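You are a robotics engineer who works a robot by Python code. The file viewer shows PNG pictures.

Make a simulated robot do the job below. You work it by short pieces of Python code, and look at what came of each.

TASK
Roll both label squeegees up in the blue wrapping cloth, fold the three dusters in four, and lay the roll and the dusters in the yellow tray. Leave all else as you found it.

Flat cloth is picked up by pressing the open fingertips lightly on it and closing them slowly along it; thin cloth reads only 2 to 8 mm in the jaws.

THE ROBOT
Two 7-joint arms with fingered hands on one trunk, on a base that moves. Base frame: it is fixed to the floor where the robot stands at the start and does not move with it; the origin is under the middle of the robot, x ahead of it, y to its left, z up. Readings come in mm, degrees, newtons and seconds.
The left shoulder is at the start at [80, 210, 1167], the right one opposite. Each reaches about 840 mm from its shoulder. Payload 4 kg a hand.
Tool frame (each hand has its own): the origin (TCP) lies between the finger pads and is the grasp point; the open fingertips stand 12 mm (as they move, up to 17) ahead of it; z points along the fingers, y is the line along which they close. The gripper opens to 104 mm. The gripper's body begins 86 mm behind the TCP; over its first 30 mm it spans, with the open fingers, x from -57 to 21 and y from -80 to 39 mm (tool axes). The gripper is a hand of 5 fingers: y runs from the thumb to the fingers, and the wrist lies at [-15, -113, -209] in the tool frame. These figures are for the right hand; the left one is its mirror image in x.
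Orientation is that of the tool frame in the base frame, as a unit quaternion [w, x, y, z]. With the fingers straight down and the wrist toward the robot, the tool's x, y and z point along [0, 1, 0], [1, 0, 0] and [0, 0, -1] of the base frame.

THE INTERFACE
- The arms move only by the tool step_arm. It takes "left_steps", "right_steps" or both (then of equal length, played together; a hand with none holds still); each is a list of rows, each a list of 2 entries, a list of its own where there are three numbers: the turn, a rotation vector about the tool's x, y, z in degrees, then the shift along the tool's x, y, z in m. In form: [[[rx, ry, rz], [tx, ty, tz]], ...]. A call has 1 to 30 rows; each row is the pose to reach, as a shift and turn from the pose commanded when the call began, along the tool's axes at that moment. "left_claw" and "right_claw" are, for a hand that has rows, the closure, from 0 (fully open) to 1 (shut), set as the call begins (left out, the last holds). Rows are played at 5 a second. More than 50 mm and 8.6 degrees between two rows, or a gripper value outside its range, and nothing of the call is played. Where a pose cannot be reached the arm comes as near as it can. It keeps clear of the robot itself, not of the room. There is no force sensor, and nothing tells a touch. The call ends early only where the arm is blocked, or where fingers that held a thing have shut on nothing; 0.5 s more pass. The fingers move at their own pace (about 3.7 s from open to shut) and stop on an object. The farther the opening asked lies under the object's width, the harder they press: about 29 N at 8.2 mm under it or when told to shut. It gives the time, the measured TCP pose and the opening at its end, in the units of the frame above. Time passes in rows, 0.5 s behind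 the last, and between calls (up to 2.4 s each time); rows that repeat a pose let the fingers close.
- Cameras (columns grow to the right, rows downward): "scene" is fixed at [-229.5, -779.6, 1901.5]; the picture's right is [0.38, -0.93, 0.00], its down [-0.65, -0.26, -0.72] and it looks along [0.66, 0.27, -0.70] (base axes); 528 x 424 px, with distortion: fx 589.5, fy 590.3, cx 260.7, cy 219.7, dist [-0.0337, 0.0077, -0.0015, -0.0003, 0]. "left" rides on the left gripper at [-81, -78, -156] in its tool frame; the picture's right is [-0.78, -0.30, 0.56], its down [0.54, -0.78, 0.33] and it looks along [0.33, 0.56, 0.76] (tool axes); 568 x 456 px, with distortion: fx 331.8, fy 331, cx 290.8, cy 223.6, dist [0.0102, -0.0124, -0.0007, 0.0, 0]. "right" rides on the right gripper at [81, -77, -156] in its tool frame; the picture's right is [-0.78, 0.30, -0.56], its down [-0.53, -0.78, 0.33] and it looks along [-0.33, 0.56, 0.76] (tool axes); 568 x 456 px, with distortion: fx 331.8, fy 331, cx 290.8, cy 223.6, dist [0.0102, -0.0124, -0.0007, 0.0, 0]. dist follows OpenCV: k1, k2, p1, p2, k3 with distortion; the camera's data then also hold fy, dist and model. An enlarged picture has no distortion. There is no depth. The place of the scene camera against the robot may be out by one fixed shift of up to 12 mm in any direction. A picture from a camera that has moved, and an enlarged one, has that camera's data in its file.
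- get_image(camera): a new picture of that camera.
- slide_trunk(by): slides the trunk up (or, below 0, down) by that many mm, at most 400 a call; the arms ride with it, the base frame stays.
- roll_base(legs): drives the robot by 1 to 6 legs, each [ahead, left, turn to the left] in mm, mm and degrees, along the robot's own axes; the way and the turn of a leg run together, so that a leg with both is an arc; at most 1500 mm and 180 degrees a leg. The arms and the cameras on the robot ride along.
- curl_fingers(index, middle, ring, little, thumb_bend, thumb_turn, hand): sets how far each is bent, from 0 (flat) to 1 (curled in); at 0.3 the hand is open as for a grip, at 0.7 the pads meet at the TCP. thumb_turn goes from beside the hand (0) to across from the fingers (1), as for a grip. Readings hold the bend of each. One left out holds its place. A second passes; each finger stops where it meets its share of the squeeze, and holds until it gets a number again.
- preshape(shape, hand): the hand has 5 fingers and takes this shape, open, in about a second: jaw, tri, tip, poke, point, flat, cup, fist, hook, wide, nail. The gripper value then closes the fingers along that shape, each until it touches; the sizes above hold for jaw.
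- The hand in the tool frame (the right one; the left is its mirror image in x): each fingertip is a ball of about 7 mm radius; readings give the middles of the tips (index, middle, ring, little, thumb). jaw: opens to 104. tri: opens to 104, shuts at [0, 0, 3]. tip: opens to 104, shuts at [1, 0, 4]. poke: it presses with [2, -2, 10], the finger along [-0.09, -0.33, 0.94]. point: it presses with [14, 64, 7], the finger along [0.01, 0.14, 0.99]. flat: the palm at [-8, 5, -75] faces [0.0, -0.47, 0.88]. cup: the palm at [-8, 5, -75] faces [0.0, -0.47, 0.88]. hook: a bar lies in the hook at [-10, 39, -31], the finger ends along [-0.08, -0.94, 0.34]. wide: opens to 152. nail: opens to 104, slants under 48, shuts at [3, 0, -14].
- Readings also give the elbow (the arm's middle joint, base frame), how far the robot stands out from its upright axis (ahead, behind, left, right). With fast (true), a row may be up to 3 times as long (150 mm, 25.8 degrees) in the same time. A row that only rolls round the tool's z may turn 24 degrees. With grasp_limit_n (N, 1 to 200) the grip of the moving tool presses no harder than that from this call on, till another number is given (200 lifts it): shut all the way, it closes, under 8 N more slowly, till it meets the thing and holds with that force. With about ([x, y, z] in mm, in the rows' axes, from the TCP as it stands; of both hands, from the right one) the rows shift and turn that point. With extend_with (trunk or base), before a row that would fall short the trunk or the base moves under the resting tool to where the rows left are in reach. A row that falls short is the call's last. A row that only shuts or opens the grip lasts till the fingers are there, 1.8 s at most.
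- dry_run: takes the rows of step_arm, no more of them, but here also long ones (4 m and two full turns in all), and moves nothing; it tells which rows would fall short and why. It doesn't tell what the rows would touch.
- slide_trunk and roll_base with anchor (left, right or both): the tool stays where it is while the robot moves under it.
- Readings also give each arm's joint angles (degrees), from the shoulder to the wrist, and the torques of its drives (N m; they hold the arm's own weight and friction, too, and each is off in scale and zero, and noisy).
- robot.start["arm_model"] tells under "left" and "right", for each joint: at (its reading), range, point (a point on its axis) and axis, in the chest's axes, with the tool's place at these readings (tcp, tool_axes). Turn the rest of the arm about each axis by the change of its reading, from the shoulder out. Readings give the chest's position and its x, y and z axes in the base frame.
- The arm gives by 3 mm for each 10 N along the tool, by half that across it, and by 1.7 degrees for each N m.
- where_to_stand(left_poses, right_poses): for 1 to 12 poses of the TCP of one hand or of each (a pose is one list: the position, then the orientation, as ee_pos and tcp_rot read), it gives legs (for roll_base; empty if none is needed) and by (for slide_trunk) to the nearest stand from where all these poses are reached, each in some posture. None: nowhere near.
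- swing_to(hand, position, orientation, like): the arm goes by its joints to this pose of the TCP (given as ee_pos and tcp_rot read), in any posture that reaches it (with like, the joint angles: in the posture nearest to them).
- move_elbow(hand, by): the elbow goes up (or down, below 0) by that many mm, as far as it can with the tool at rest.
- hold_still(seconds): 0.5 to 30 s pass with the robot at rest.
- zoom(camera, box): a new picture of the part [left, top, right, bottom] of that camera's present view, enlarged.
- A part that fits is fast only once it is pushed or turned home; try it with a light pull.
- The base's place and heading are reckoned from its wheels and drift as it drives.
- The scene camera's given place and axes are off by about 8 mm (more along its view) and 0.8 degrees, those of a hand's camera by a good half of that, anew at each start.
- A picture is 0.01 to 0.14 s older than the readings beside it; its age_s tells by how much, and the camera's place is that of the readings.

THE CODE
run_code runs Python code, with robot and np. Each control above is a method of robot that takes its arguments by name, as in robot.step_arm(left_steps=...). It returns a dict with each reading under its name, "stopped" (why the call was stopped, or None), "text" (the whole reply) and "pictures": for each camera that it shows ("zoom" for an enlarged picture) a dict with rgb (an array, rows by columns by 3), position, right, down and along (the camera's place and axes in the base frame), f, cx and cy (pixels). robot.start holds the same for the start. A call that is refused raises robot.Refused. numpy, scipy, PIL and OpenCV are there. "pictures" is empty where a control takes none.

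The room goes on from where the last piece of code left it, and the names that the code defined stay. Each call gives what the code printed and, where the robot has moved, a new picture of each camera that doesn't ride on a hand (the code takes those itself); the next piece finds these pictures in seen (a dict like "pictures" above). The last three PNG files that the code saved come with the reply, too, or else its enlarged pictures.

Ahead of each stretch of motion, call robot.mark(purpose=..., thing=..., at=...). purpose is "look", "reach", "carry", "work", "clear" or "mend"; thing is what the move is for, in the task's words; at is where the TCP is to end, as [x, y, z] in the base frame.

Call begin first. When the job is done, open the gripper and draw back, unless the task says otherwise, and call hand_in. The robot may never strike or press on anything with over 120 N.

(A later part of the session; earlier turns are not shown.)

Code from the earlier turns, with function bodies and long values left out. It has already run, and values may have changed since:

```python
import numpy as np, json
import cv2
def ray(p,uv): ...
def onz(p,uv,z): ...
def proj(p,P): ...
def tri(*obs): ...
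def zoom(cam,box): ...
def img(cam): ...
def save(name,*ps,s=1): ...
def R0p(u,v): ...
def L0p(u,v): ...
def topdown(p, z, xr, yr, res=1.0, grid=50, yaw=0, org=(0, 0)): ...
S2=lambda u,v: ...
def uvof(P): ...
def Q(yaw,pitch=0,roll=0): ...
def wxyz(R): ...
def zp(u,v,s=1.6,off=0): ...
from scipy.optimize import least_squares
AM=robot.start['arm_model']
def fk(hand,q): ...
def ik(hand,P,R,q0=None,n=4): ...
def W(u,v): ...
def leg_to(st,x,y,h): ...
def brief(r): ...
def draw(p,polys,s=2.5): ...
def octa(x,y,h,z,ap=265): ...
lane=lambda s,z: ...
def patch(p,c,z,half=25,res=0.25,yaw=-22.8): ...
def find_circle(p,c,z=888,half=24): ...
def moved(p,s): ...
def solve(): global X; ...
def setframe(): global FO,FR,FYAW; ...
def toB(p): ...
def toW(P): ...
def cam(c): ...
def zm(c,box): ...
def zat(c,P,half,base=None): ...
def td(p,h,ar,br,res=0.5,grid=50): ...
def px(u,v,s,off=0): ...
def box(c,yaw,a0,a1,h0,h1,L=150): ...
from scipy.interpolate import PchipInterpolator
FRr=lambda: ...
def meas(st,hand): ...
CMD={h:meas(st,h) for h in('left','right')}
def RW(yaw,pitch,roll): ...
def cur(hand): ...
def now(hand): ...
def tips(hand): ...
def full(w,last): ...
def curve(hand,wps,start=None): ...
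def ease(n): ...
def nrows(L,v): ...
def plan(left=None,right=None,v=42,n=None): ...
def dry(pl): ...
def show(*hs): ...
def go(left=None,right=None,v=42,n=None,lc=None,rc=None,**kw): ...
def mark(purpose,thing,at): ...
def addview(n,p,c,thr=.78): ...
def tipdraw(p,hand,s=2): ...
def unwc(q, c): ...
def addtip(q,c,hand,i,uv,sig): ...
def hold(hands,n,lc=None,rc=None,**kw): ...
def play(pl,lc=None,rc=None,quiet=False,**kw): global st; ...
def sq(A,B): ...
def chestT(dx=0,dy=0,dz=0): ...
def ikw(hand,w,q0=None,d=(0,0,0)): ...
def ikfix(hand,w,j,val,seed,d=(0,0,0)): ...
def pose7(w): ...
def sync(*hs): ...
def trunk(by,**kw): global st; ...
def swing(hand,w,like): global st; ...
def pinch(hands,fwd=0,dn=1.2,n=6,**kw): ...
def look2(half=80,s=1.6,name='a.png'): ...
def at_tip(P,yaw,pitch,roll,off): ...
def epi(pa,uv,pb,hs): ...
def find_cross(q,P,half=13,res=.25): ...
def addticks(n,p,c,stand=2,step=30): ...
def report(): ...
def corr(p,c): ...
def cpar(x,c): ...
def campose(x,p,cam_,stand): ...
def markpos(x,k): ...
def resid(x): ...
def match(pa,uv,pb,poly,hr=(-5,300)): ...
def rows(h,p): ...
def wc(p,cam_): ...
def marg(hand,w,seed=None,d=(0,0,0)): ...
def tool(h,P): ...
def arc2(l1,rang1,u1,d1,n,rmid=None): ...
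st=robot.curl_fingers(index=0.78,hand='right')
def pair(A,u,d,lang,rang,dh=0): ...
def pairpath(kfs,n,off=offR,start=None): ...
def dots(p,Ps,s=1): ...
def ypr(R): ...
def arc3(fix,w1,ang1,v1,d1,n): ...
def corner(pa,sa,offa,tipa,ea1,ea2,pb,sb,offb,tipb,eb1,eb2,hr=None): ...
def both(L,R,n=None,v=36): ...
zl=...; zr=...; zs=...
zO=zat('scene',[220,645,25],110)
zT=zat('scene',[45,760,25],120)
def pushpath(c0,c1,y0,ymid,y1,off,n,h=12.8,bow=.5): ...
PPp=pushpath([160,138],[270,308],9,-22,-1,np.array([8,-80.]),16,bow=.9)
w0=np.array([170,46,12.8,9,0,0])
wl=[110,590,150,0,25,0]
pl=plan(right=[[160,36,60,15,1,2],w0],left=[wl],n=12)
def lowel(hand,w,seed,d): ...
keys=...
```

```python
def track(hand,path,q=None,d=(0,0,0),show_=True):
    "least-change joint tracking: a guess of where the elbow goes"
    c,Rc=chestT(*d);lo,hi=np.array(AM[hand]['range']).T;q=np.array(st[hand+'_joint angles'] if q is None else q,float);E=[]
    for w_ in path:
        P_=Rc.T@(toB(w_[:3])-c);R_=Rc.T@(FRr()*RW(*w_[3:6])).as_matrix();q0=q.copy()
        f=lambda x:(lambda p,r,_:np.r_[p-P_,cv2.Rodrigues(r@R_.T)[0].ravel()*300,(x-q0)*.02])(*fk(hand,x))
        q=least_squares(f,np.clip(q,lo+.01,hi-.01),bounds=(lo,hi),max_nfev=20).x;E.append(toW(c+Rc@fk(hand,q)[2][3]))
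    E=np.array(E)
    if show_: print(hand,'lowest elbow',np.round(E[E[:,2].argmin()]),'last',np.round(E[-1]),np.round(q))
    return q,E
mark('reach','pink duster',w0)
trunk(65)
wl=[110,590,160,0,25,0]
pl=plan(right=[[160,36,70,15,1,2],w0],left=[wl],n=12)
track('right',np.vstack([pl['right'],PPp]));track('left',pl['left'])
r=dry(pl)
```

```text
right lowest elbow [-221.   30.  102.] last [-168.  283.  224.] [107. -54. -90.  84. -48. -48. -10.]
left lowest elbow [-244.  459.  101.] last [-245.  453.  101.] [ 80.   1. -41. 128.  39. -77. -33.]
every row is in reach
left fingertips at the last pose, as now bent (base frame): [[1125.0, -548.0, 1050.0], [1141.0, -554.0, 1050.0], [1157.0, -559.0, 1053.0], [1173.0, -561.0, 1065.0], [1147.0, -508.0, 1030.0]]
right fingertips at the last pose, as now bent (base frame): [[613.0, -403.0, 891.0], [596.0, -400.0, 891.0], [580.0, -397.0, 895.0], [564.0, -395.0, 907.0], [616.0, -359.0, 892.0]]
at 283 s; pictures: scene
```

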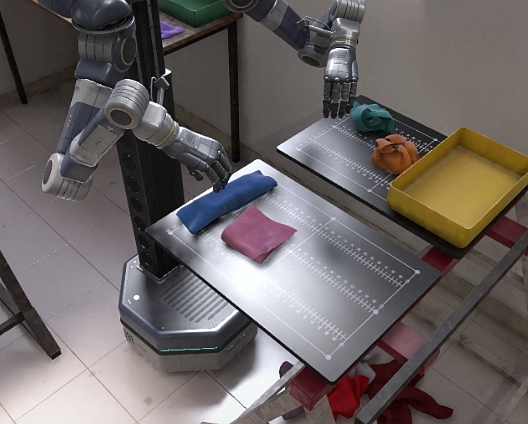

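```python
mark('reach','pink duster',w0)
play(pl,rc=.33,lc=.66)
print(tips('right'))
mark('carry','pink duster',PPp[-1])
play({'right':np.vstack([[168,54,12.8,8.5,0,0],PPp])})
print(toW(st['right_elbow']),toW(st['left_elbow']),st['right_joint angles'])
zs=zat('scene',[270,305,10],140);zr=zat('right',[270,305,10],120)
save('a.png',zs,zr,s=1.7);save('b.png',cam('left'),s=1.6)
```

```text
t=285.5 left now [110.4 590.9 160.   -0.3  25.    0.1] err [0.4 0.9 0. ] open 33.8
t=285.5 right now [169.3  46.4  12.8   9.1  -0.2   0.1] err [-0.7  0.4  0. ] open 70.4
[[210.1  59.2   8.7]
 [213.1  41.7   8.4]
 [214.7  26.4  12.7]
 [218.3  11.2  25.7]
 [126.1  39.6  10.2]]
t=289.7 right now [263.  227.6  11.5  -1.1  -0.3  -0.4] err [-1.  -0.3 -1.3] open 70.4
[-29.6 -20.7 165.4] [-247.5  455.5  100.4] [17.2, 39.9, -65.1, 80.3, 6.6, -75.4, 53.5]
at 290 s; pictures: scene, a.png, b.png
```

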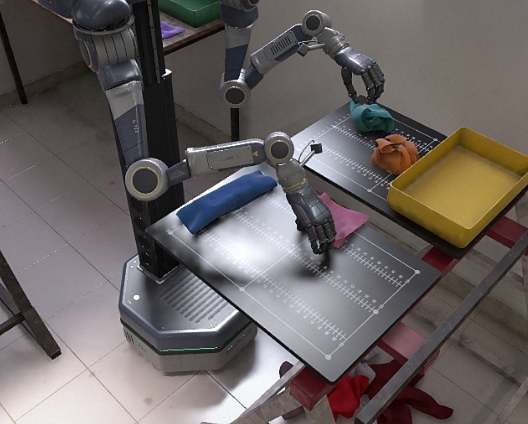

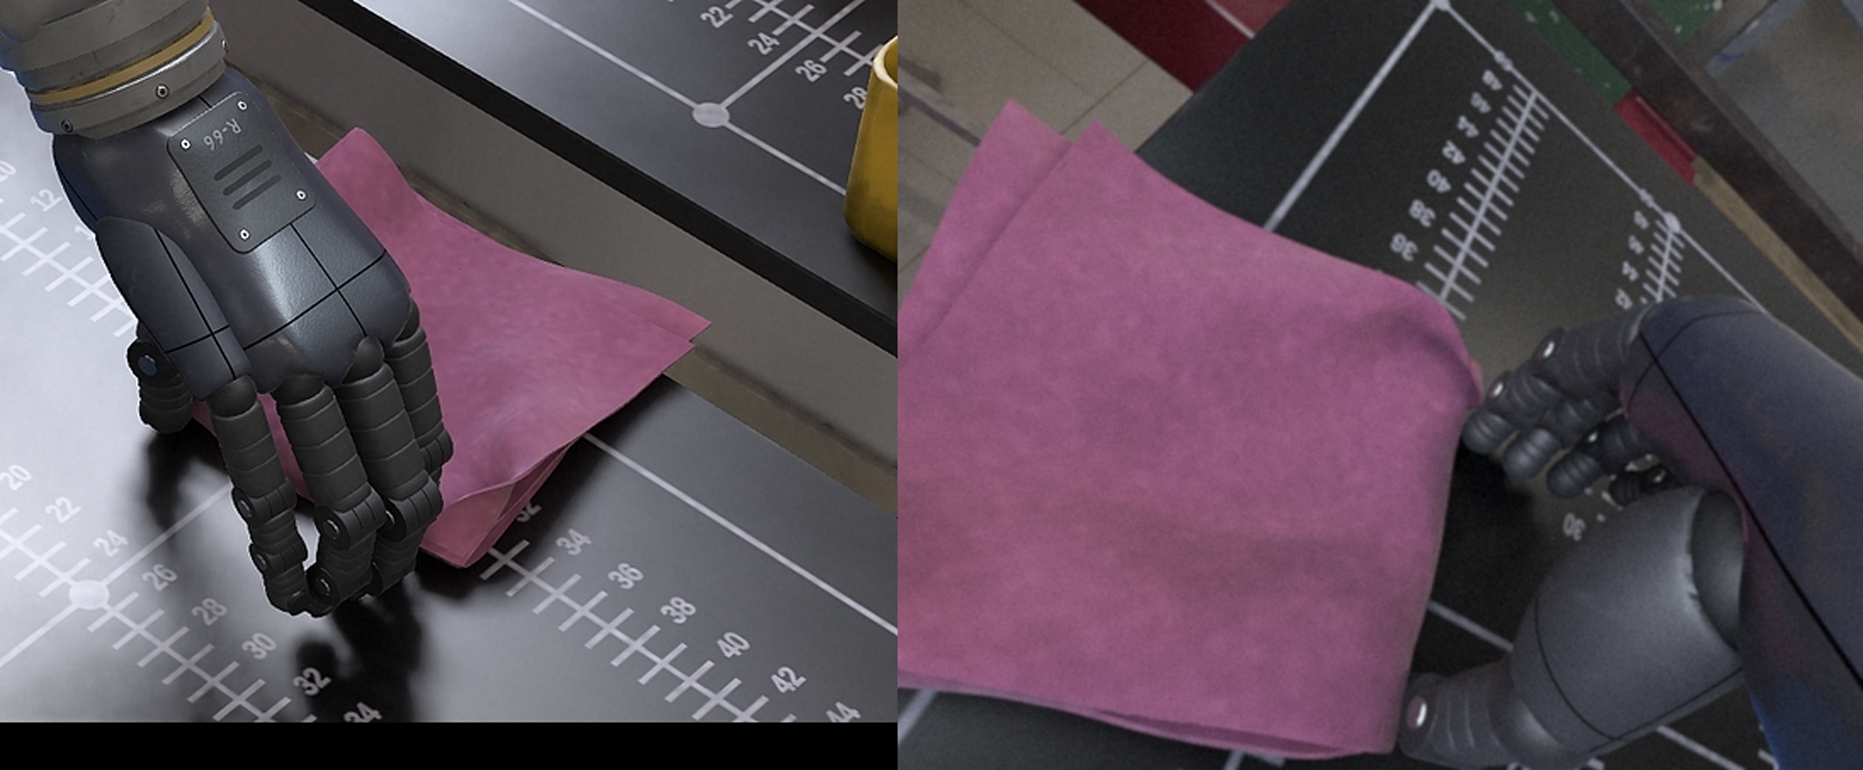

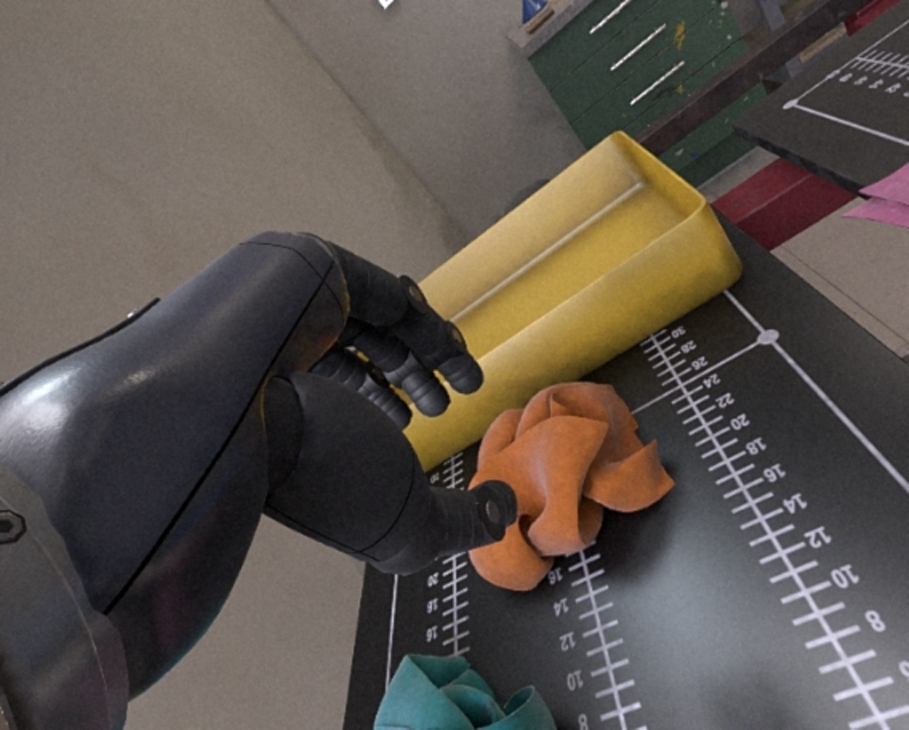

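```python
print(tri((zs,px(712,325,1.7)),(zr,px(1012,100,1.7,897.6))),tri((zs,px(694,342,1.7)),(zr,px(1097,122,1.7,897.6))),onz(zs,px(357,127,1.7),25),onz(zs,px(520,252,1.7),6),'edge',onz(zs,px(780,440,1.7),0))
zO=zat('scene',[215,640,25],95);zOl=zat('left',[210,635,25],95)
save('a.png',zO,zOl,s=1.7)
```

```text
(array([312.9, 385.9,   1.2]), [0.3, 0.3]) (array([317.4, 367.8,   8.6]), [1.0, 1.0]) [186.9 357.3  25. ] [250.8 365.4   6. ] edge [358.6 360.6  -0. ]
at 290 s; pictures: a.png
```

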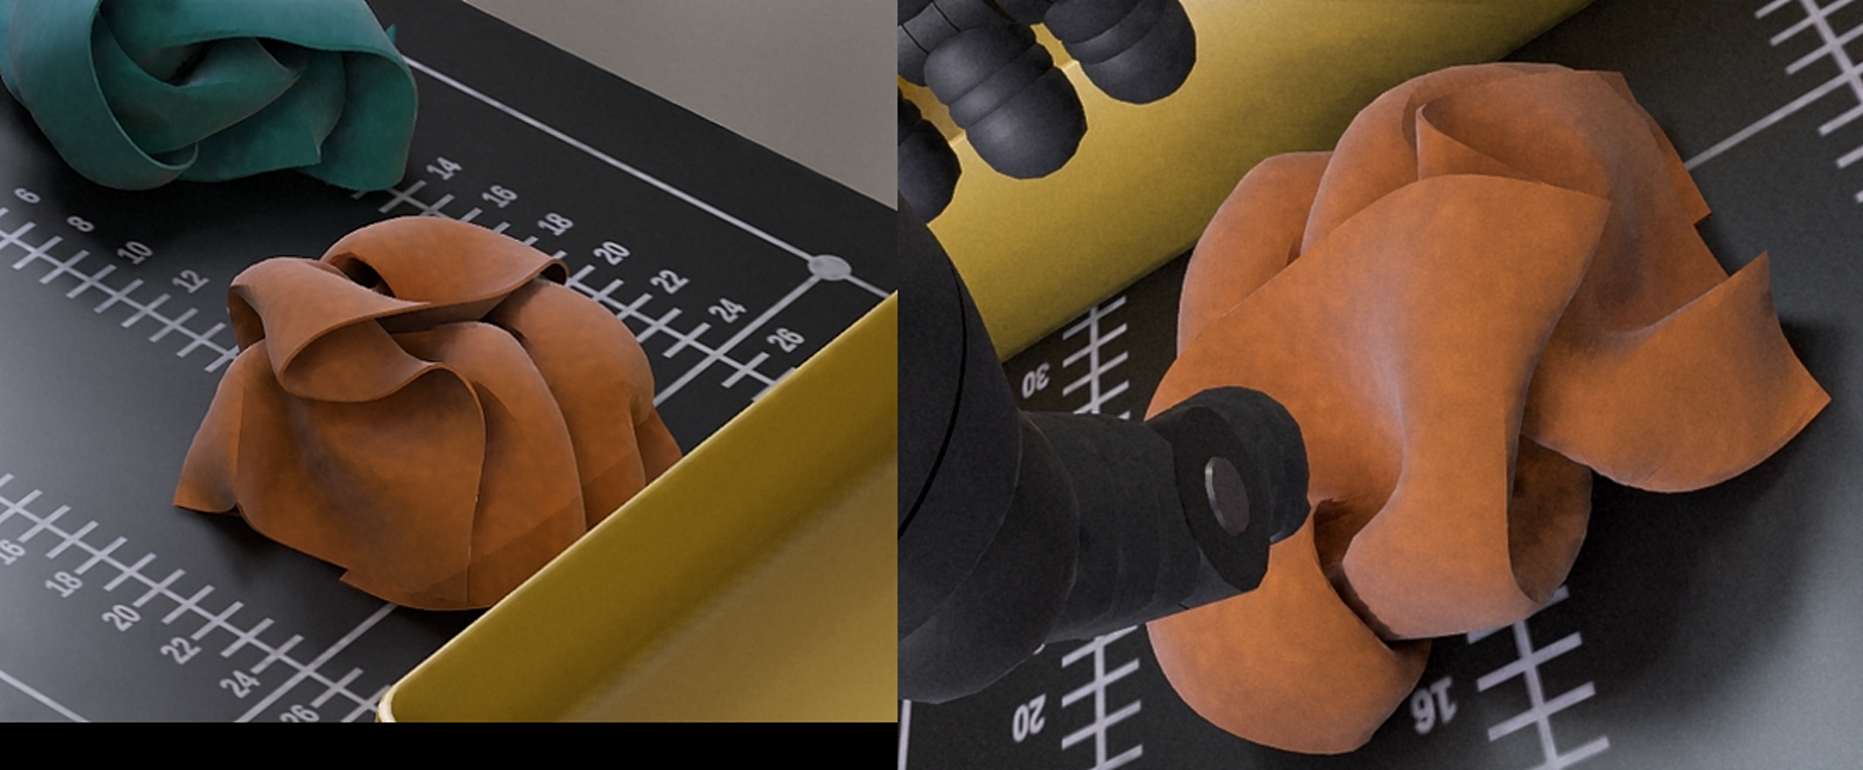

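```python
S_=lambda u,v:(zO,px(u,v,1.7));L_=lambda u,v:(zOl,px(u,v,1.7,897.6))
for nm,a_,b_ in[('tip1',(175,505),(1830,400)),('p2',(238,512),(1768,250)),('p3',(342,580),(1710,215)),('beak',(283,372),(1610,200)),('beak2',(430,303),(1440,175)),('p5',(470,600),(1622,73)),('p6',(430,367),(1420,108))]:
    print(nm,*tri(S_(*a_),L_(*b_)))
z1=zat('left',[170,580,10],45);z2=zat('scene',[170,580,10],45)
save('a.png',z2,z1,s=1.7)
z3=zat('left',[195,610,55],45);z4=zat('scene',[195,610,55],45)
save('b.png',z4,z3,s=1.7)
```

```text
tip1 [181.  561.7  -0.4] [0.6, 0.6]
p2 [204.6 557.1  13.7] [0.2, 0.2]
p3 [233.7 567.7  -0.4] [0.6, 0.6]
beak [200.  573.   49.7] [1.4, 1.4]
beak2 [219.7 602.8  62.7] [7.1, 7.1]
p5 [271.1 570.5  12.2] [1.2, 1.2]
p6 [233.4 595.9  59.8] [1.8, 1.8]
at 290 s; pictures: a.png, b.png
```

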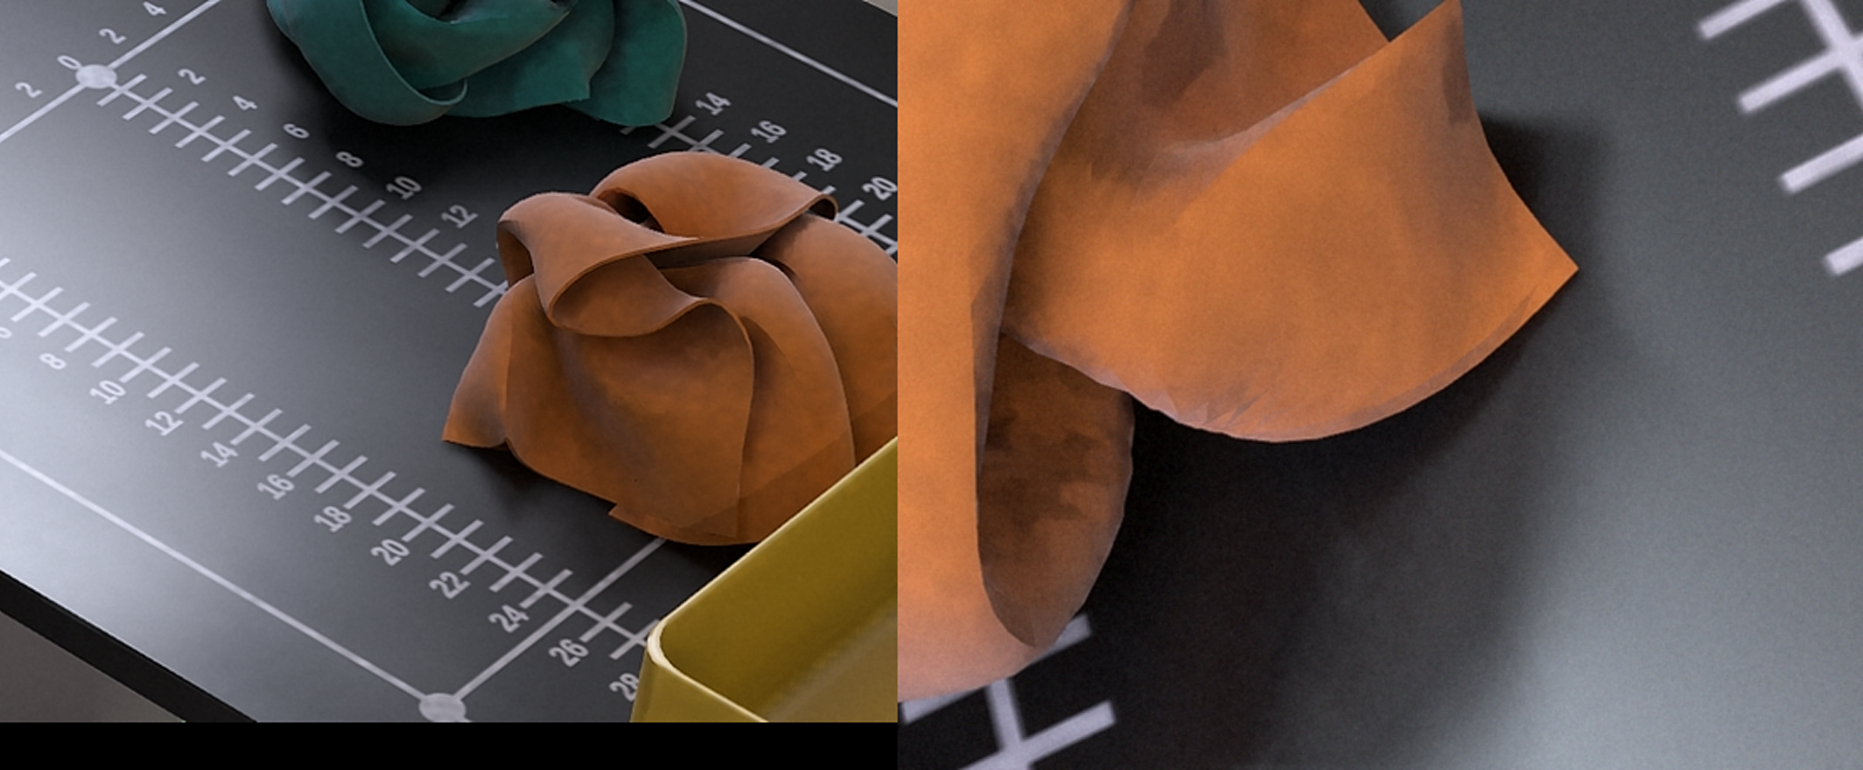

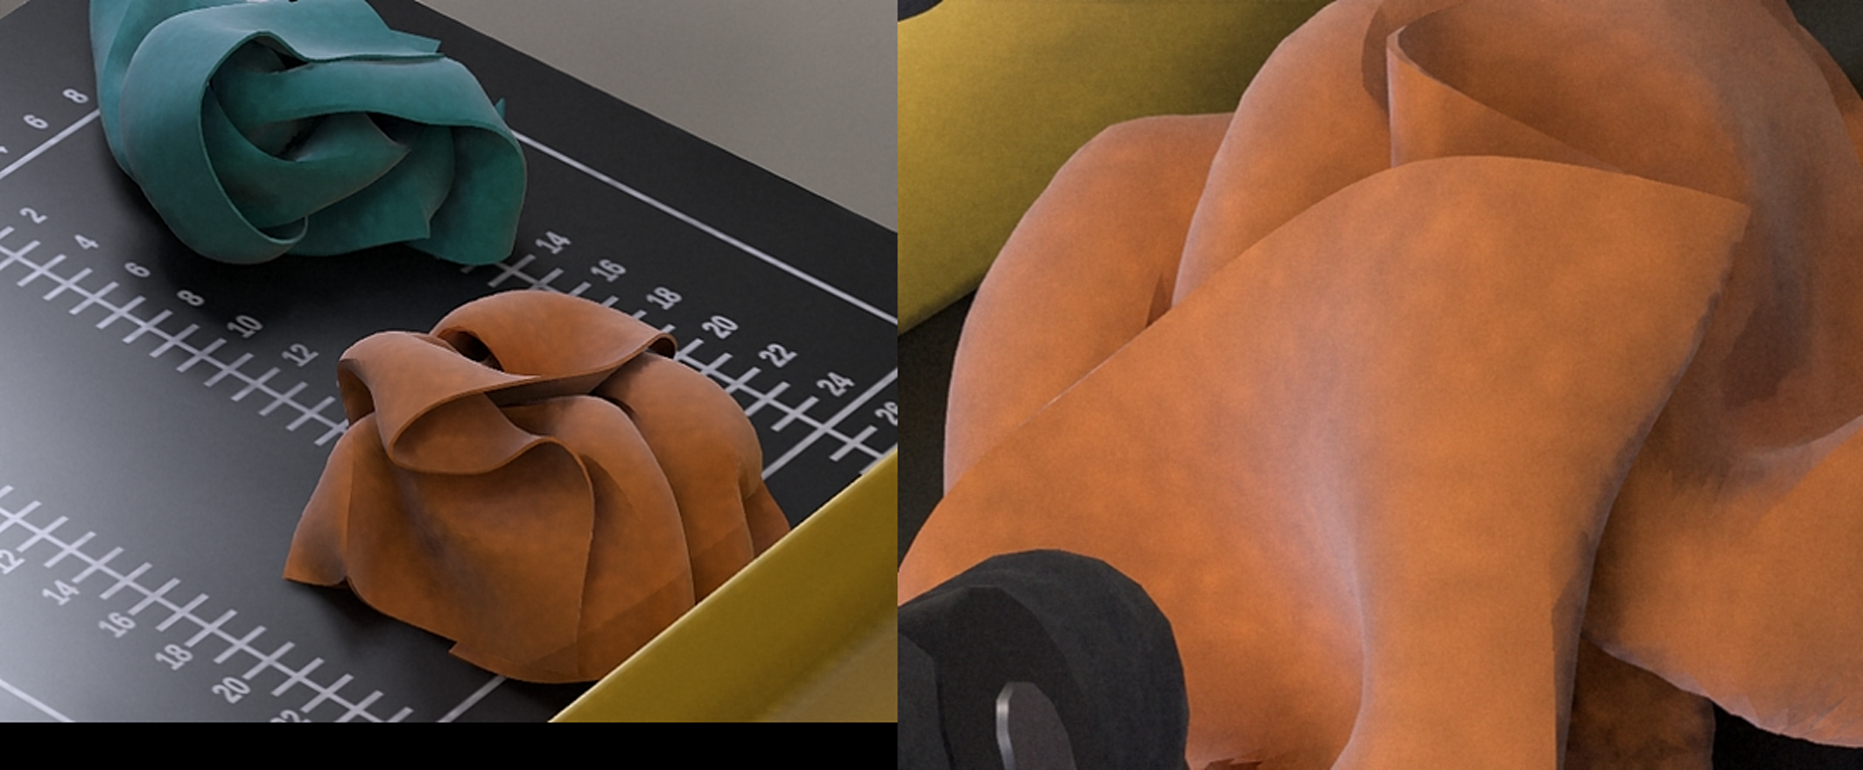

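```python
c=cur('right')
mark('carry','pink duster',c+[8,23,0,0,0,0])
wg=np.array([201,588,55,40,33,0.]);zd=RW(*wg[3:]).apply([0,0,1]);wl=wg-np.r_[zd*55,0,0,0]
wr=[215,30,180,0,0,75]
first=np.array([c+[2,6,.5,0,0,0],c+[5,15,.5,0,0,0],c+[8,22,.5,0,0,0],c+[8,23.5,.5,0,0,0]])
CM0=CMD['right'];w_=first[-1];CMD['right']=(toB(w_[:3]),FRr()*RW(*w_[3:6]))
P2=plan(right=[w_+[-2,-25,22,0,0,3],[245,140,125,0,0,35],wr],v=44);CMD['right']=CM0
R=np.vstack([first,P2['right']])
pl={'right':R,'left':plan(left=[wl],n=len(R))['left']}
print(wl,marg('left',list(wg)));track('left',pl['left']);track('right',R)
r=dry(pl)
if 'short' not in r['text']:
    play(pl)
    zO=zat('scene',[200,590,50],60);zOl=zat('left',[200,590,50],60)
    save('a.png',zO,zOl,s=1.7);save('b.png',zat('scene',[260,340,10],110),s=1.7)
```

```text
[178.1 568.7 101.1  40.   33.    0. ] (26, array([ 81., -11., -74., 101., -55., -40.,  48.]), array([-256.,  402.,  107.]))
left lowest elbow [-245.  450.  100.] last [-193.  223.  224.] [100. -52. -66. 112. -29. -16. -18.]
right lowest elbow [-149.  -43.  119.] last [-149.  -43.  119.] [ 56.  24. -23.  84.  86. -84.   8.]
every row is in reach
left fingertips at the last pose, as now bent (base frame): [[1096.0, -607.0, 994.0], [1112.0, -601.0, 994.0], [1128.0, -595.0, 998.0], [1140.0, -585.0, 1009.0], [1088.0, -565.0, 968.0]]
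right fingertips at the last pose, as now bent (base frame): [[570.0, -459.0, 1067.0], [566.0, -457.0, 1051.0], [558.0, -454.0, 1036.0], [542.0, -449.0, 1024.0], [599.0, -379.0, 1062.0]]
t=294.3 right now [214.7  30.9 179.7  -1.9  -2.   74.9] err [-0.3  0.9 -0.3] open 70.4
t=294.3 left now [179.5 569.  101.6  39.9  33.2  -0.3] err [1.5 0.3 0.5] open 33.8
at 294 s; pictures: scene, a.png, b.png
```

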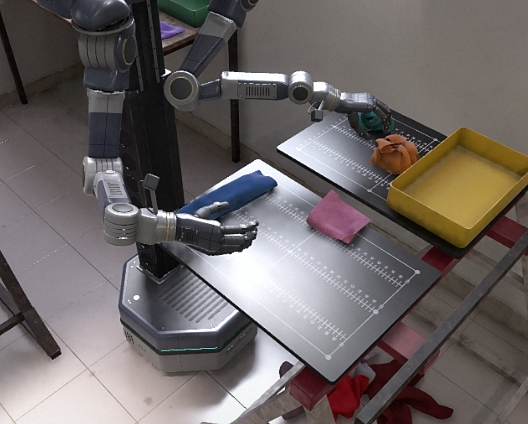

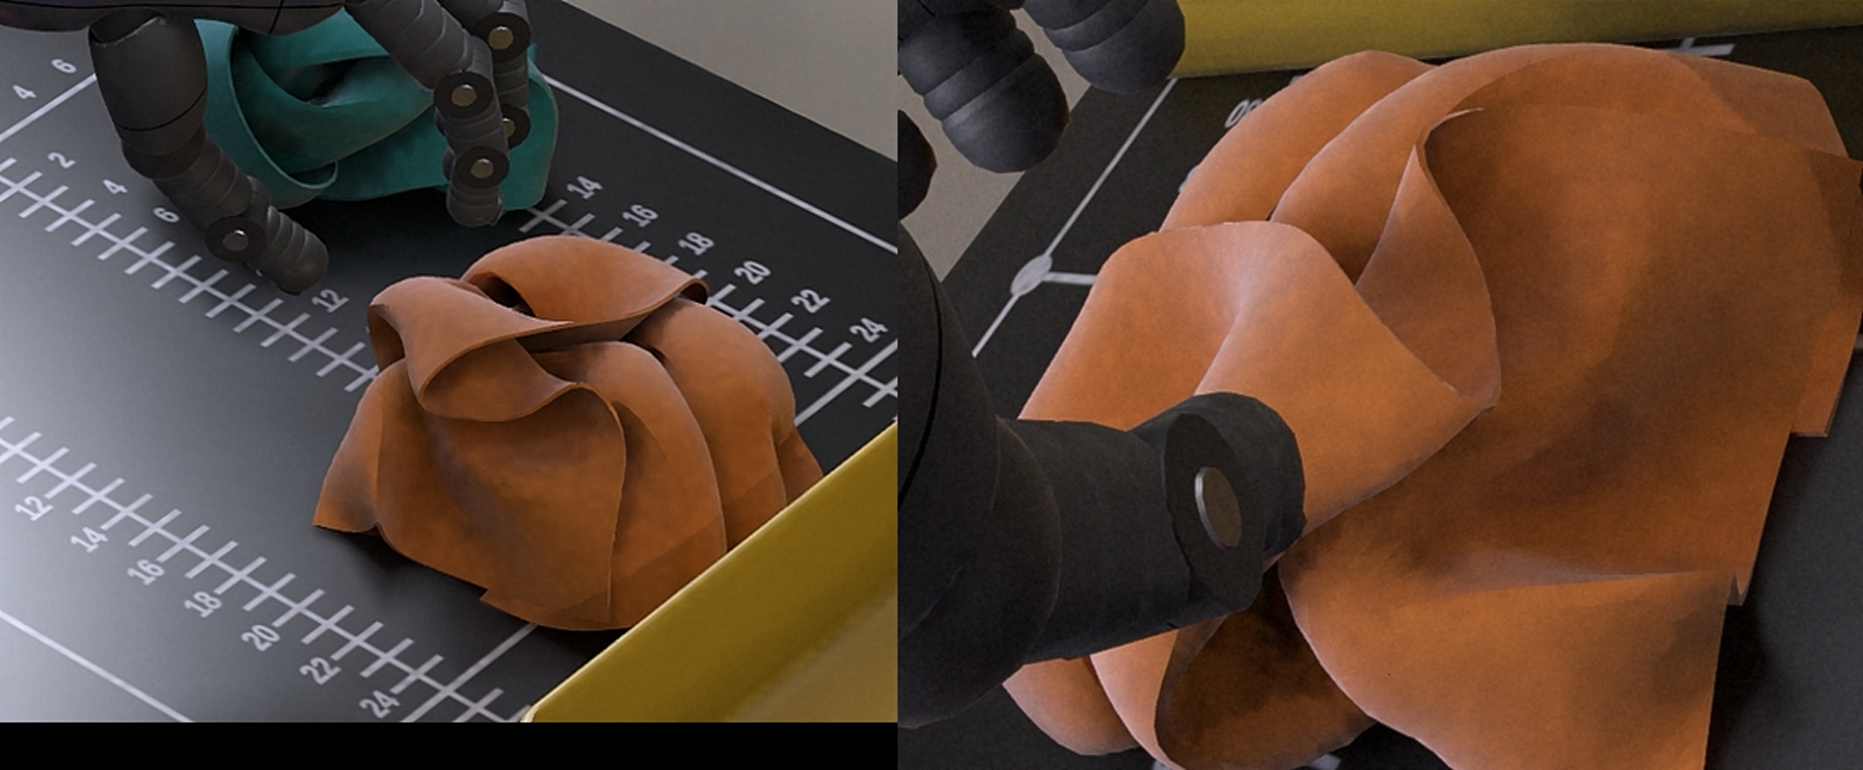

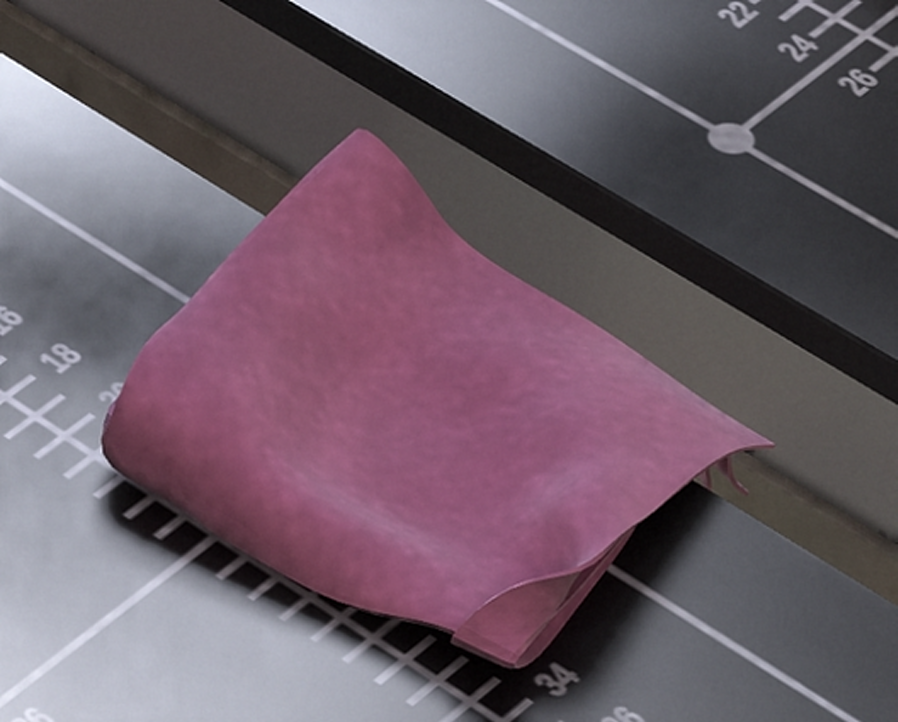

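```python
S_=lambda u,v:(zO,px(u,v,1.7));L_=lambda u,v:(zOl,px(u,v,1.7,897.6))
print(tri(S_(422,400),L_(1497,405)),tri(S_(572,383),L_(1420,145)),tri(S_(540,324),L_(1310,235)))
print(st['left_joint angles'],toW(st['left_elbow']))
wg=np.array([201,587,54,40,33,0.])
pl=plan(left=[wg],v=22)
CM0=CMD['left'];CMD['left']=(toB(wg[:3]),FRr()*RW(*wg[3:6]))
lift=plan(left=[[190,575,160,25,30,0],[190,500,350,-10,32,0],[205,330,400,-35,35,0],[215,215,400,-45,35,0]],v=42);CMD['left']=CM0
q,_=track('left',pl['left']);track('left',lift['left'],q);print(len(lift['left']))
r=dry({'left':np.vstack([pl['left'],lift['left']])[:30]})
```

```text
(array([201.2, 573.1,  48.1]), [0.3, 0.3]) (array([232.3, 596.9,  59.2]), [0.9, 0.9]) (array([214.2, 605.3,  62.9]), [1.0, 1.0])
[97.2, -46.5, -67.5, 112.1, -36.5, -19.9, -5.6] [-208.4  237.6  200.4]
left lowest elbow [-198.  269.  172.] last [-198.  269.  172.] [102. -39. -69. 101. -43. -16.   7.]
left lowest elbow [-214.  361.  118.] last [-152.  203.  269.] [ 107.  -66. -124.  115.  -10.  -86.  -50.]
18
every row is in reach
left fingertips at the last pose, as now bent (base frame): [[730.0, -488.0, 1294.0], [736.0, -504.0, 1295.0], [745.0, -519.0, 1298.0], [756.0, -531.0, 1309.0], [770.0, -478.0, 1267.0]]
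at 294 s; pictures: scene
```

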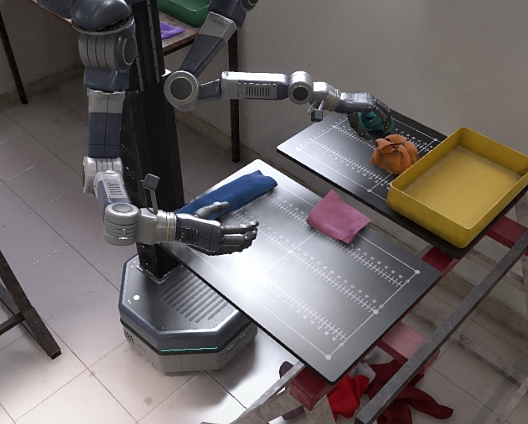

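```python
mark('reach','orange duster',wg)
play(pl)
hold(['left'],7,lc=1,grasp_limit_n=14)
z1=zat('left',now('left')[:3],50)
mark('carry','orange duster',lift['left'][-1])
play(lift)
print(st['left_joint angles'],toW(st['left_elbow']))
save('c.png',z1,s=1.2)
```

```text
t=296.3 left now [202.4 586.7  54.6  39.9  33.2  -0.3] err [ 1.4 -0.3  0.6] open 33.8
t=299.4 left now [202.3 587.2  55.1  39.8  33.2  -0.3] err [1.3 0.2 1.1] open 0.0
t=305.0 left now [214.3 215.3 400.5 -45.   34.9  -0.1] err [-0.7  0.3  0.5] open 0.0
[21.6, 74.4, -50.6, 105.5, 54.1, -64.4, 22.1] [ 20.9 595.3 307.4]
at 305 s; pictures: scene, c.png
```

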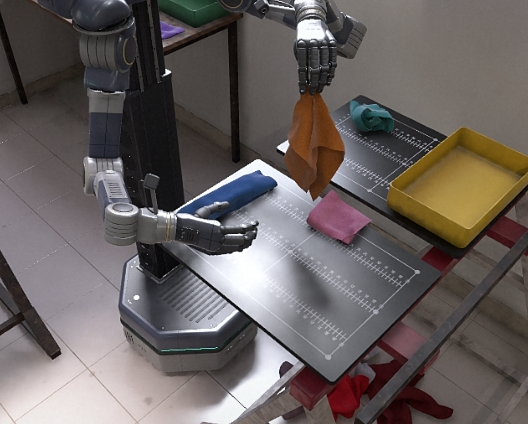

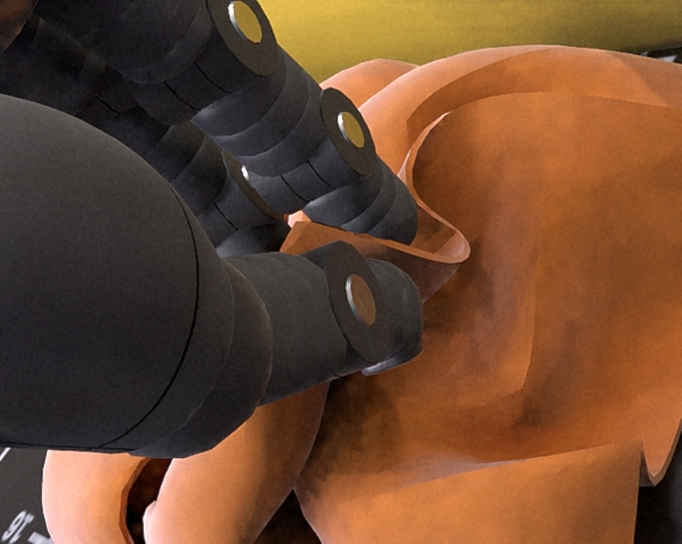

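```python
zs=zat('scene',[215,215,240],250);pL=cam('left');pR=cam('right')
save('a.png',zs,s=1.7);save('b.png',pL,pR,s=1.6)
```

```text
at 307 s; pictures: a.png, b.png
```

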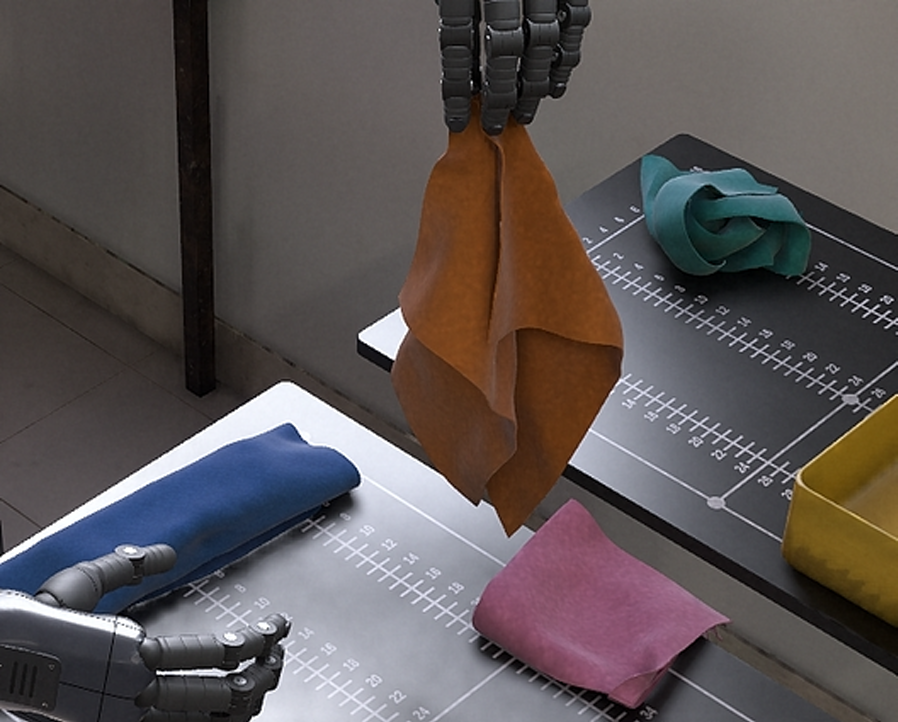

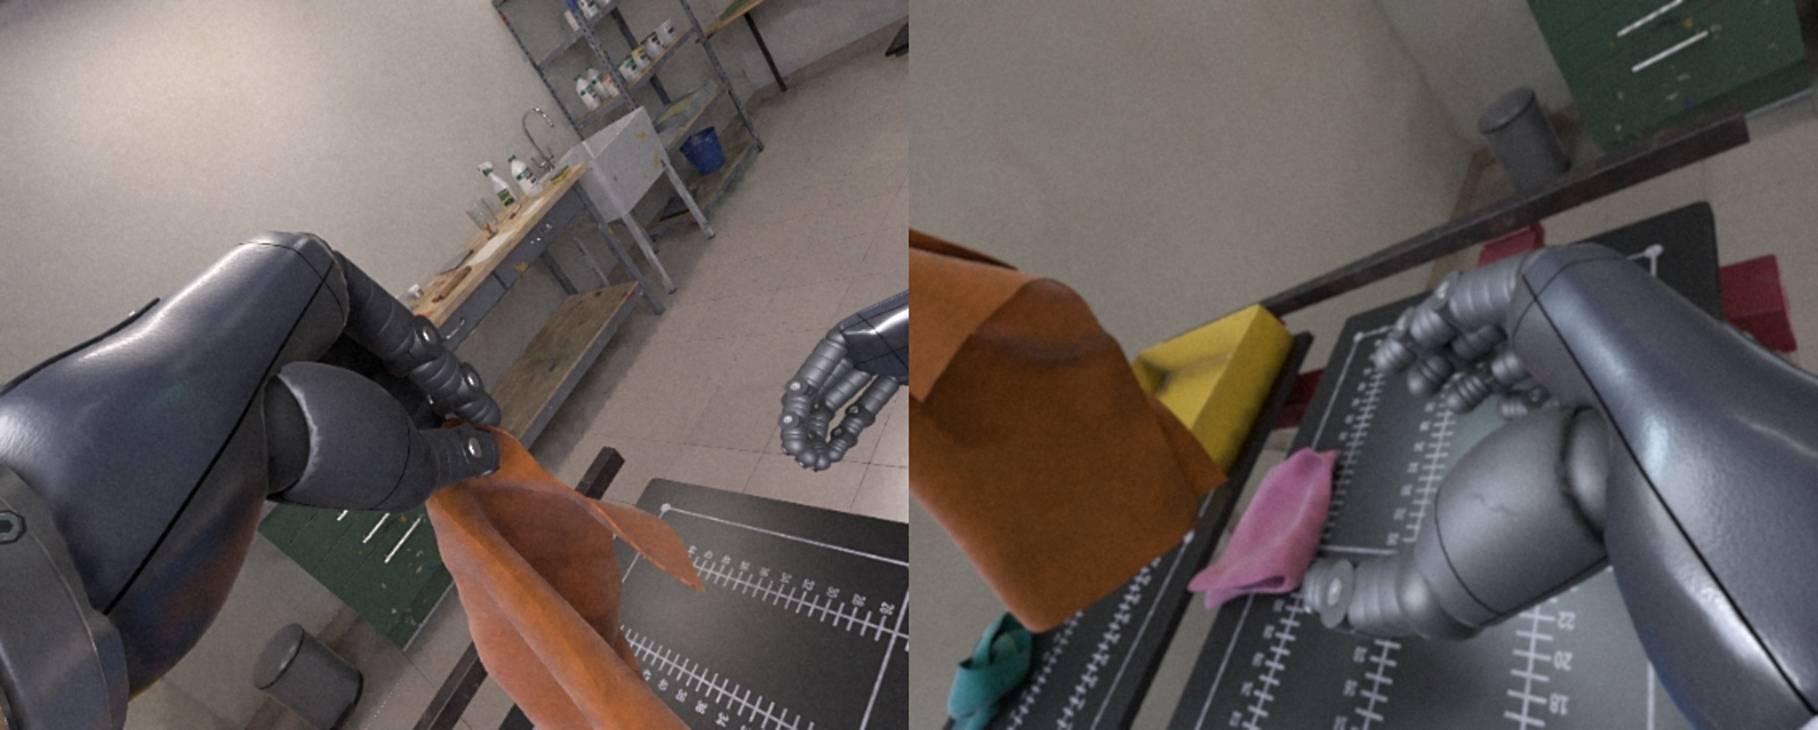

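```python
T,e=tri((zs,px(399,305,1.7)),(pL,px(703,590,1.6)));print(T,e)
zs2=zat('scene',T+[5,0,10],70);zl2=zat('left',T+[0,0,20],70)
save('a.png',dots(zs2,[T]),dots(zl2,[T]),s=1.7)
zr2=zat('right',T,90);save('b.png',dots(zr2,[T]),s=1.7)
```

```text
[195.8 191.8 281.6] [0.3, 0.3]
at 307 s; pictures: a.png, b.png
```

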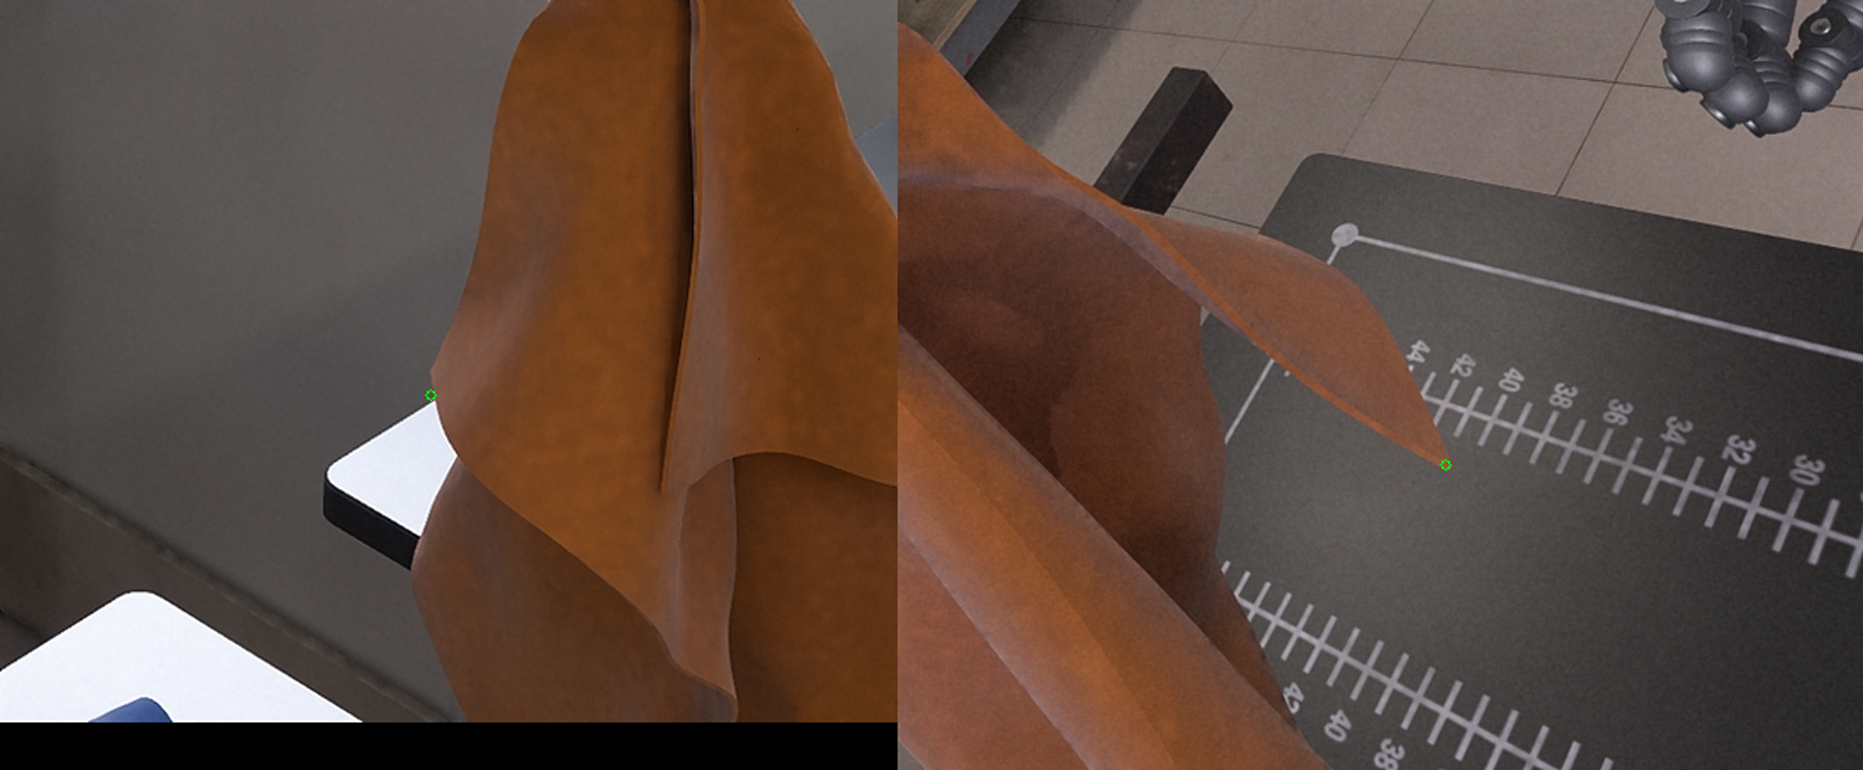

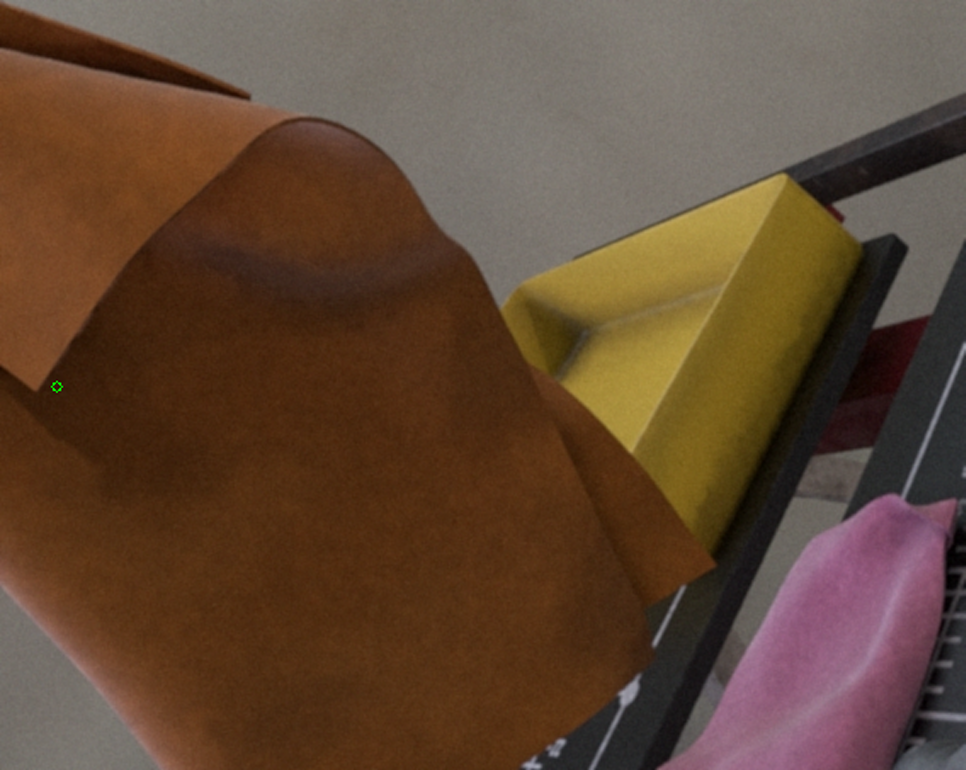

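```python
print(tri((zs2,px(431,371,1.7)),(zl2,px(1447,465,1.7,897.6)),(zr2,px(38,390,1.7))))
T,ed=corner(zs2,1.7,0,(431,371),[(452,322),(468,285),(482,220)],[(440,425),(470,468),(520,520),(600,580)],
            zl2,1.7,897.6,(1447,465),[(1360,415),(1290,365),(1220,300),(1150,228),(1070,178)],[(1410,380),(1360,295),(1320,262),(1260,235),(1150,212)])
pe=[px(u,v,1.7) for u,v in[(38,390),(80,335),(130,265),(200,195),(285,123),(330,122)]]
for q in[(440,425),(470,468),(520,520),(600,580)]: print(match(zs2,px(*q,1.7),zr2,pe,(200,330)))
```

```text
(array([193.7, 193.6, 284.3]), [1.2, 0.6, 1.1])
tip [193.3 193.7 285.3] [0.6, 0.6]
e1 [197.  196.3 298.5] [ 3.6  2.6 13.2] 0.2
e1 [199.6 197.7 308.5] [ 6.3  4.  23.2] 0.6
e1 [200.9 199.5 324.5] [ 7.6  5.8 39.2] 0.5
e2 [212.9 175.7 291. ] [ 19.5 -18.    5.8] 0.2
e2 [227.2 169.2 291. ] [ 33.8 -24.5   5.8] 0.1
e2 [244.2 165.8 288.8] [ 50.9 -27.9   3.5] 0.6
e2 [266.6 165.3 286. ] [ 73.3 -28.4   0.8] 0.2
(array([207.8, 181.6, 285.2]), np.float64(0.3))
(array([223.3, 173.8, 286.5]), np.float64(0.5))
(array([241.5, 169.1, 285.5]), np.float64(0.3))
(array([261.2, 172.1, 279.2]), np.float64(0.3))
at 307 s; pictures: none, as the robot has not moved
```

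```python
wl=[240,285,400,17,32,0];wr=[222,212,292,-38,0,88]
print(marg('left',wl),marg('right',wr))
pl=plan(left=[wl],right=[[205,120,260,-20,0,83],wr],v=36)
track('left',pl['left']);track('right',pl['right'])
r=dry(pl)
if 'short' not in r['text']:
    mark('reach','orange duster',wr)
    play(pl,rc=.72)
    print(st['left_joint angles'],toW(st['left_elbow']),st['right_joint angles'],toW(st['right_elbow']))
```

```text
(11, array([   8.,  111.,  -83.,   97.,   42., -104.,   92.]), array([ 41., 539., 506.])) (24, array([ 81., -18., -87., 123.,   8., -36.,  64.]), array([-245.,  130.,  116.]))
left lowest elbow [ 23. 598. 312.] last [ 50. 537. 481.] [   8.  106.  -80.   97.   37. -107.   88.]
right lowest elbow [-213.   28.  101.] last [-218.   31.  101.] [ 49.   1. -65. 123.  -9. -36.  97.]
every row is in reach
left fingertips at the last pose, as now bent (base frame): [[801.0, -542.0, 1282.0], [820.0, -541.0, 1281.0], [836.0, -536.0, 1283.0], [851.0, -533.0, 1295.0], [809.0, -532.0, 1277.0]]
right fingertips at the last pose, as now bent (base frame): [[713.0, -517.0, 1180.0], [713.0, -516.0, 1163.0], [710.0, -512.0, 1147.0], [703.0, -501.0, 1131.0], [786.0, -473.0, 1174.0]]
t=310.5 left now [238.9 286.2 401.1  16.6  32.4   0. ] err [-1.1  1.2  1.1] open 0.0
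t=310.5 right now [221.8 213.6 291.3 -39.   -1.3  87.6] err [-0.2  1.6 -0.7] open 29.0
[3.1, 90.1, -64.9, 98.3, 16.0, -115.3, 71.4] [ 64.5 512.5 393.4] [47.9, 1.5, -65.3, 123.5, -9.2, -36.4, 97.5] [-219.2   28.9  100.4]
at 311 s; pictures: scene
```

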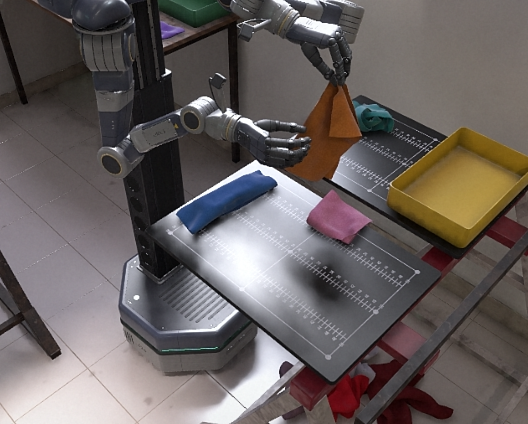

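```python
zs2=zat('scene',[248,256,290],70);zr2=zat('right',[248,256,290],55);zl2=zat('left',[248,256,295],55)
save('a.png',zs2,zr2,s=1.7);save('b.png',zl2,s=1.7)
```

```text
at 311 s; pictures: a.png, b.png
```

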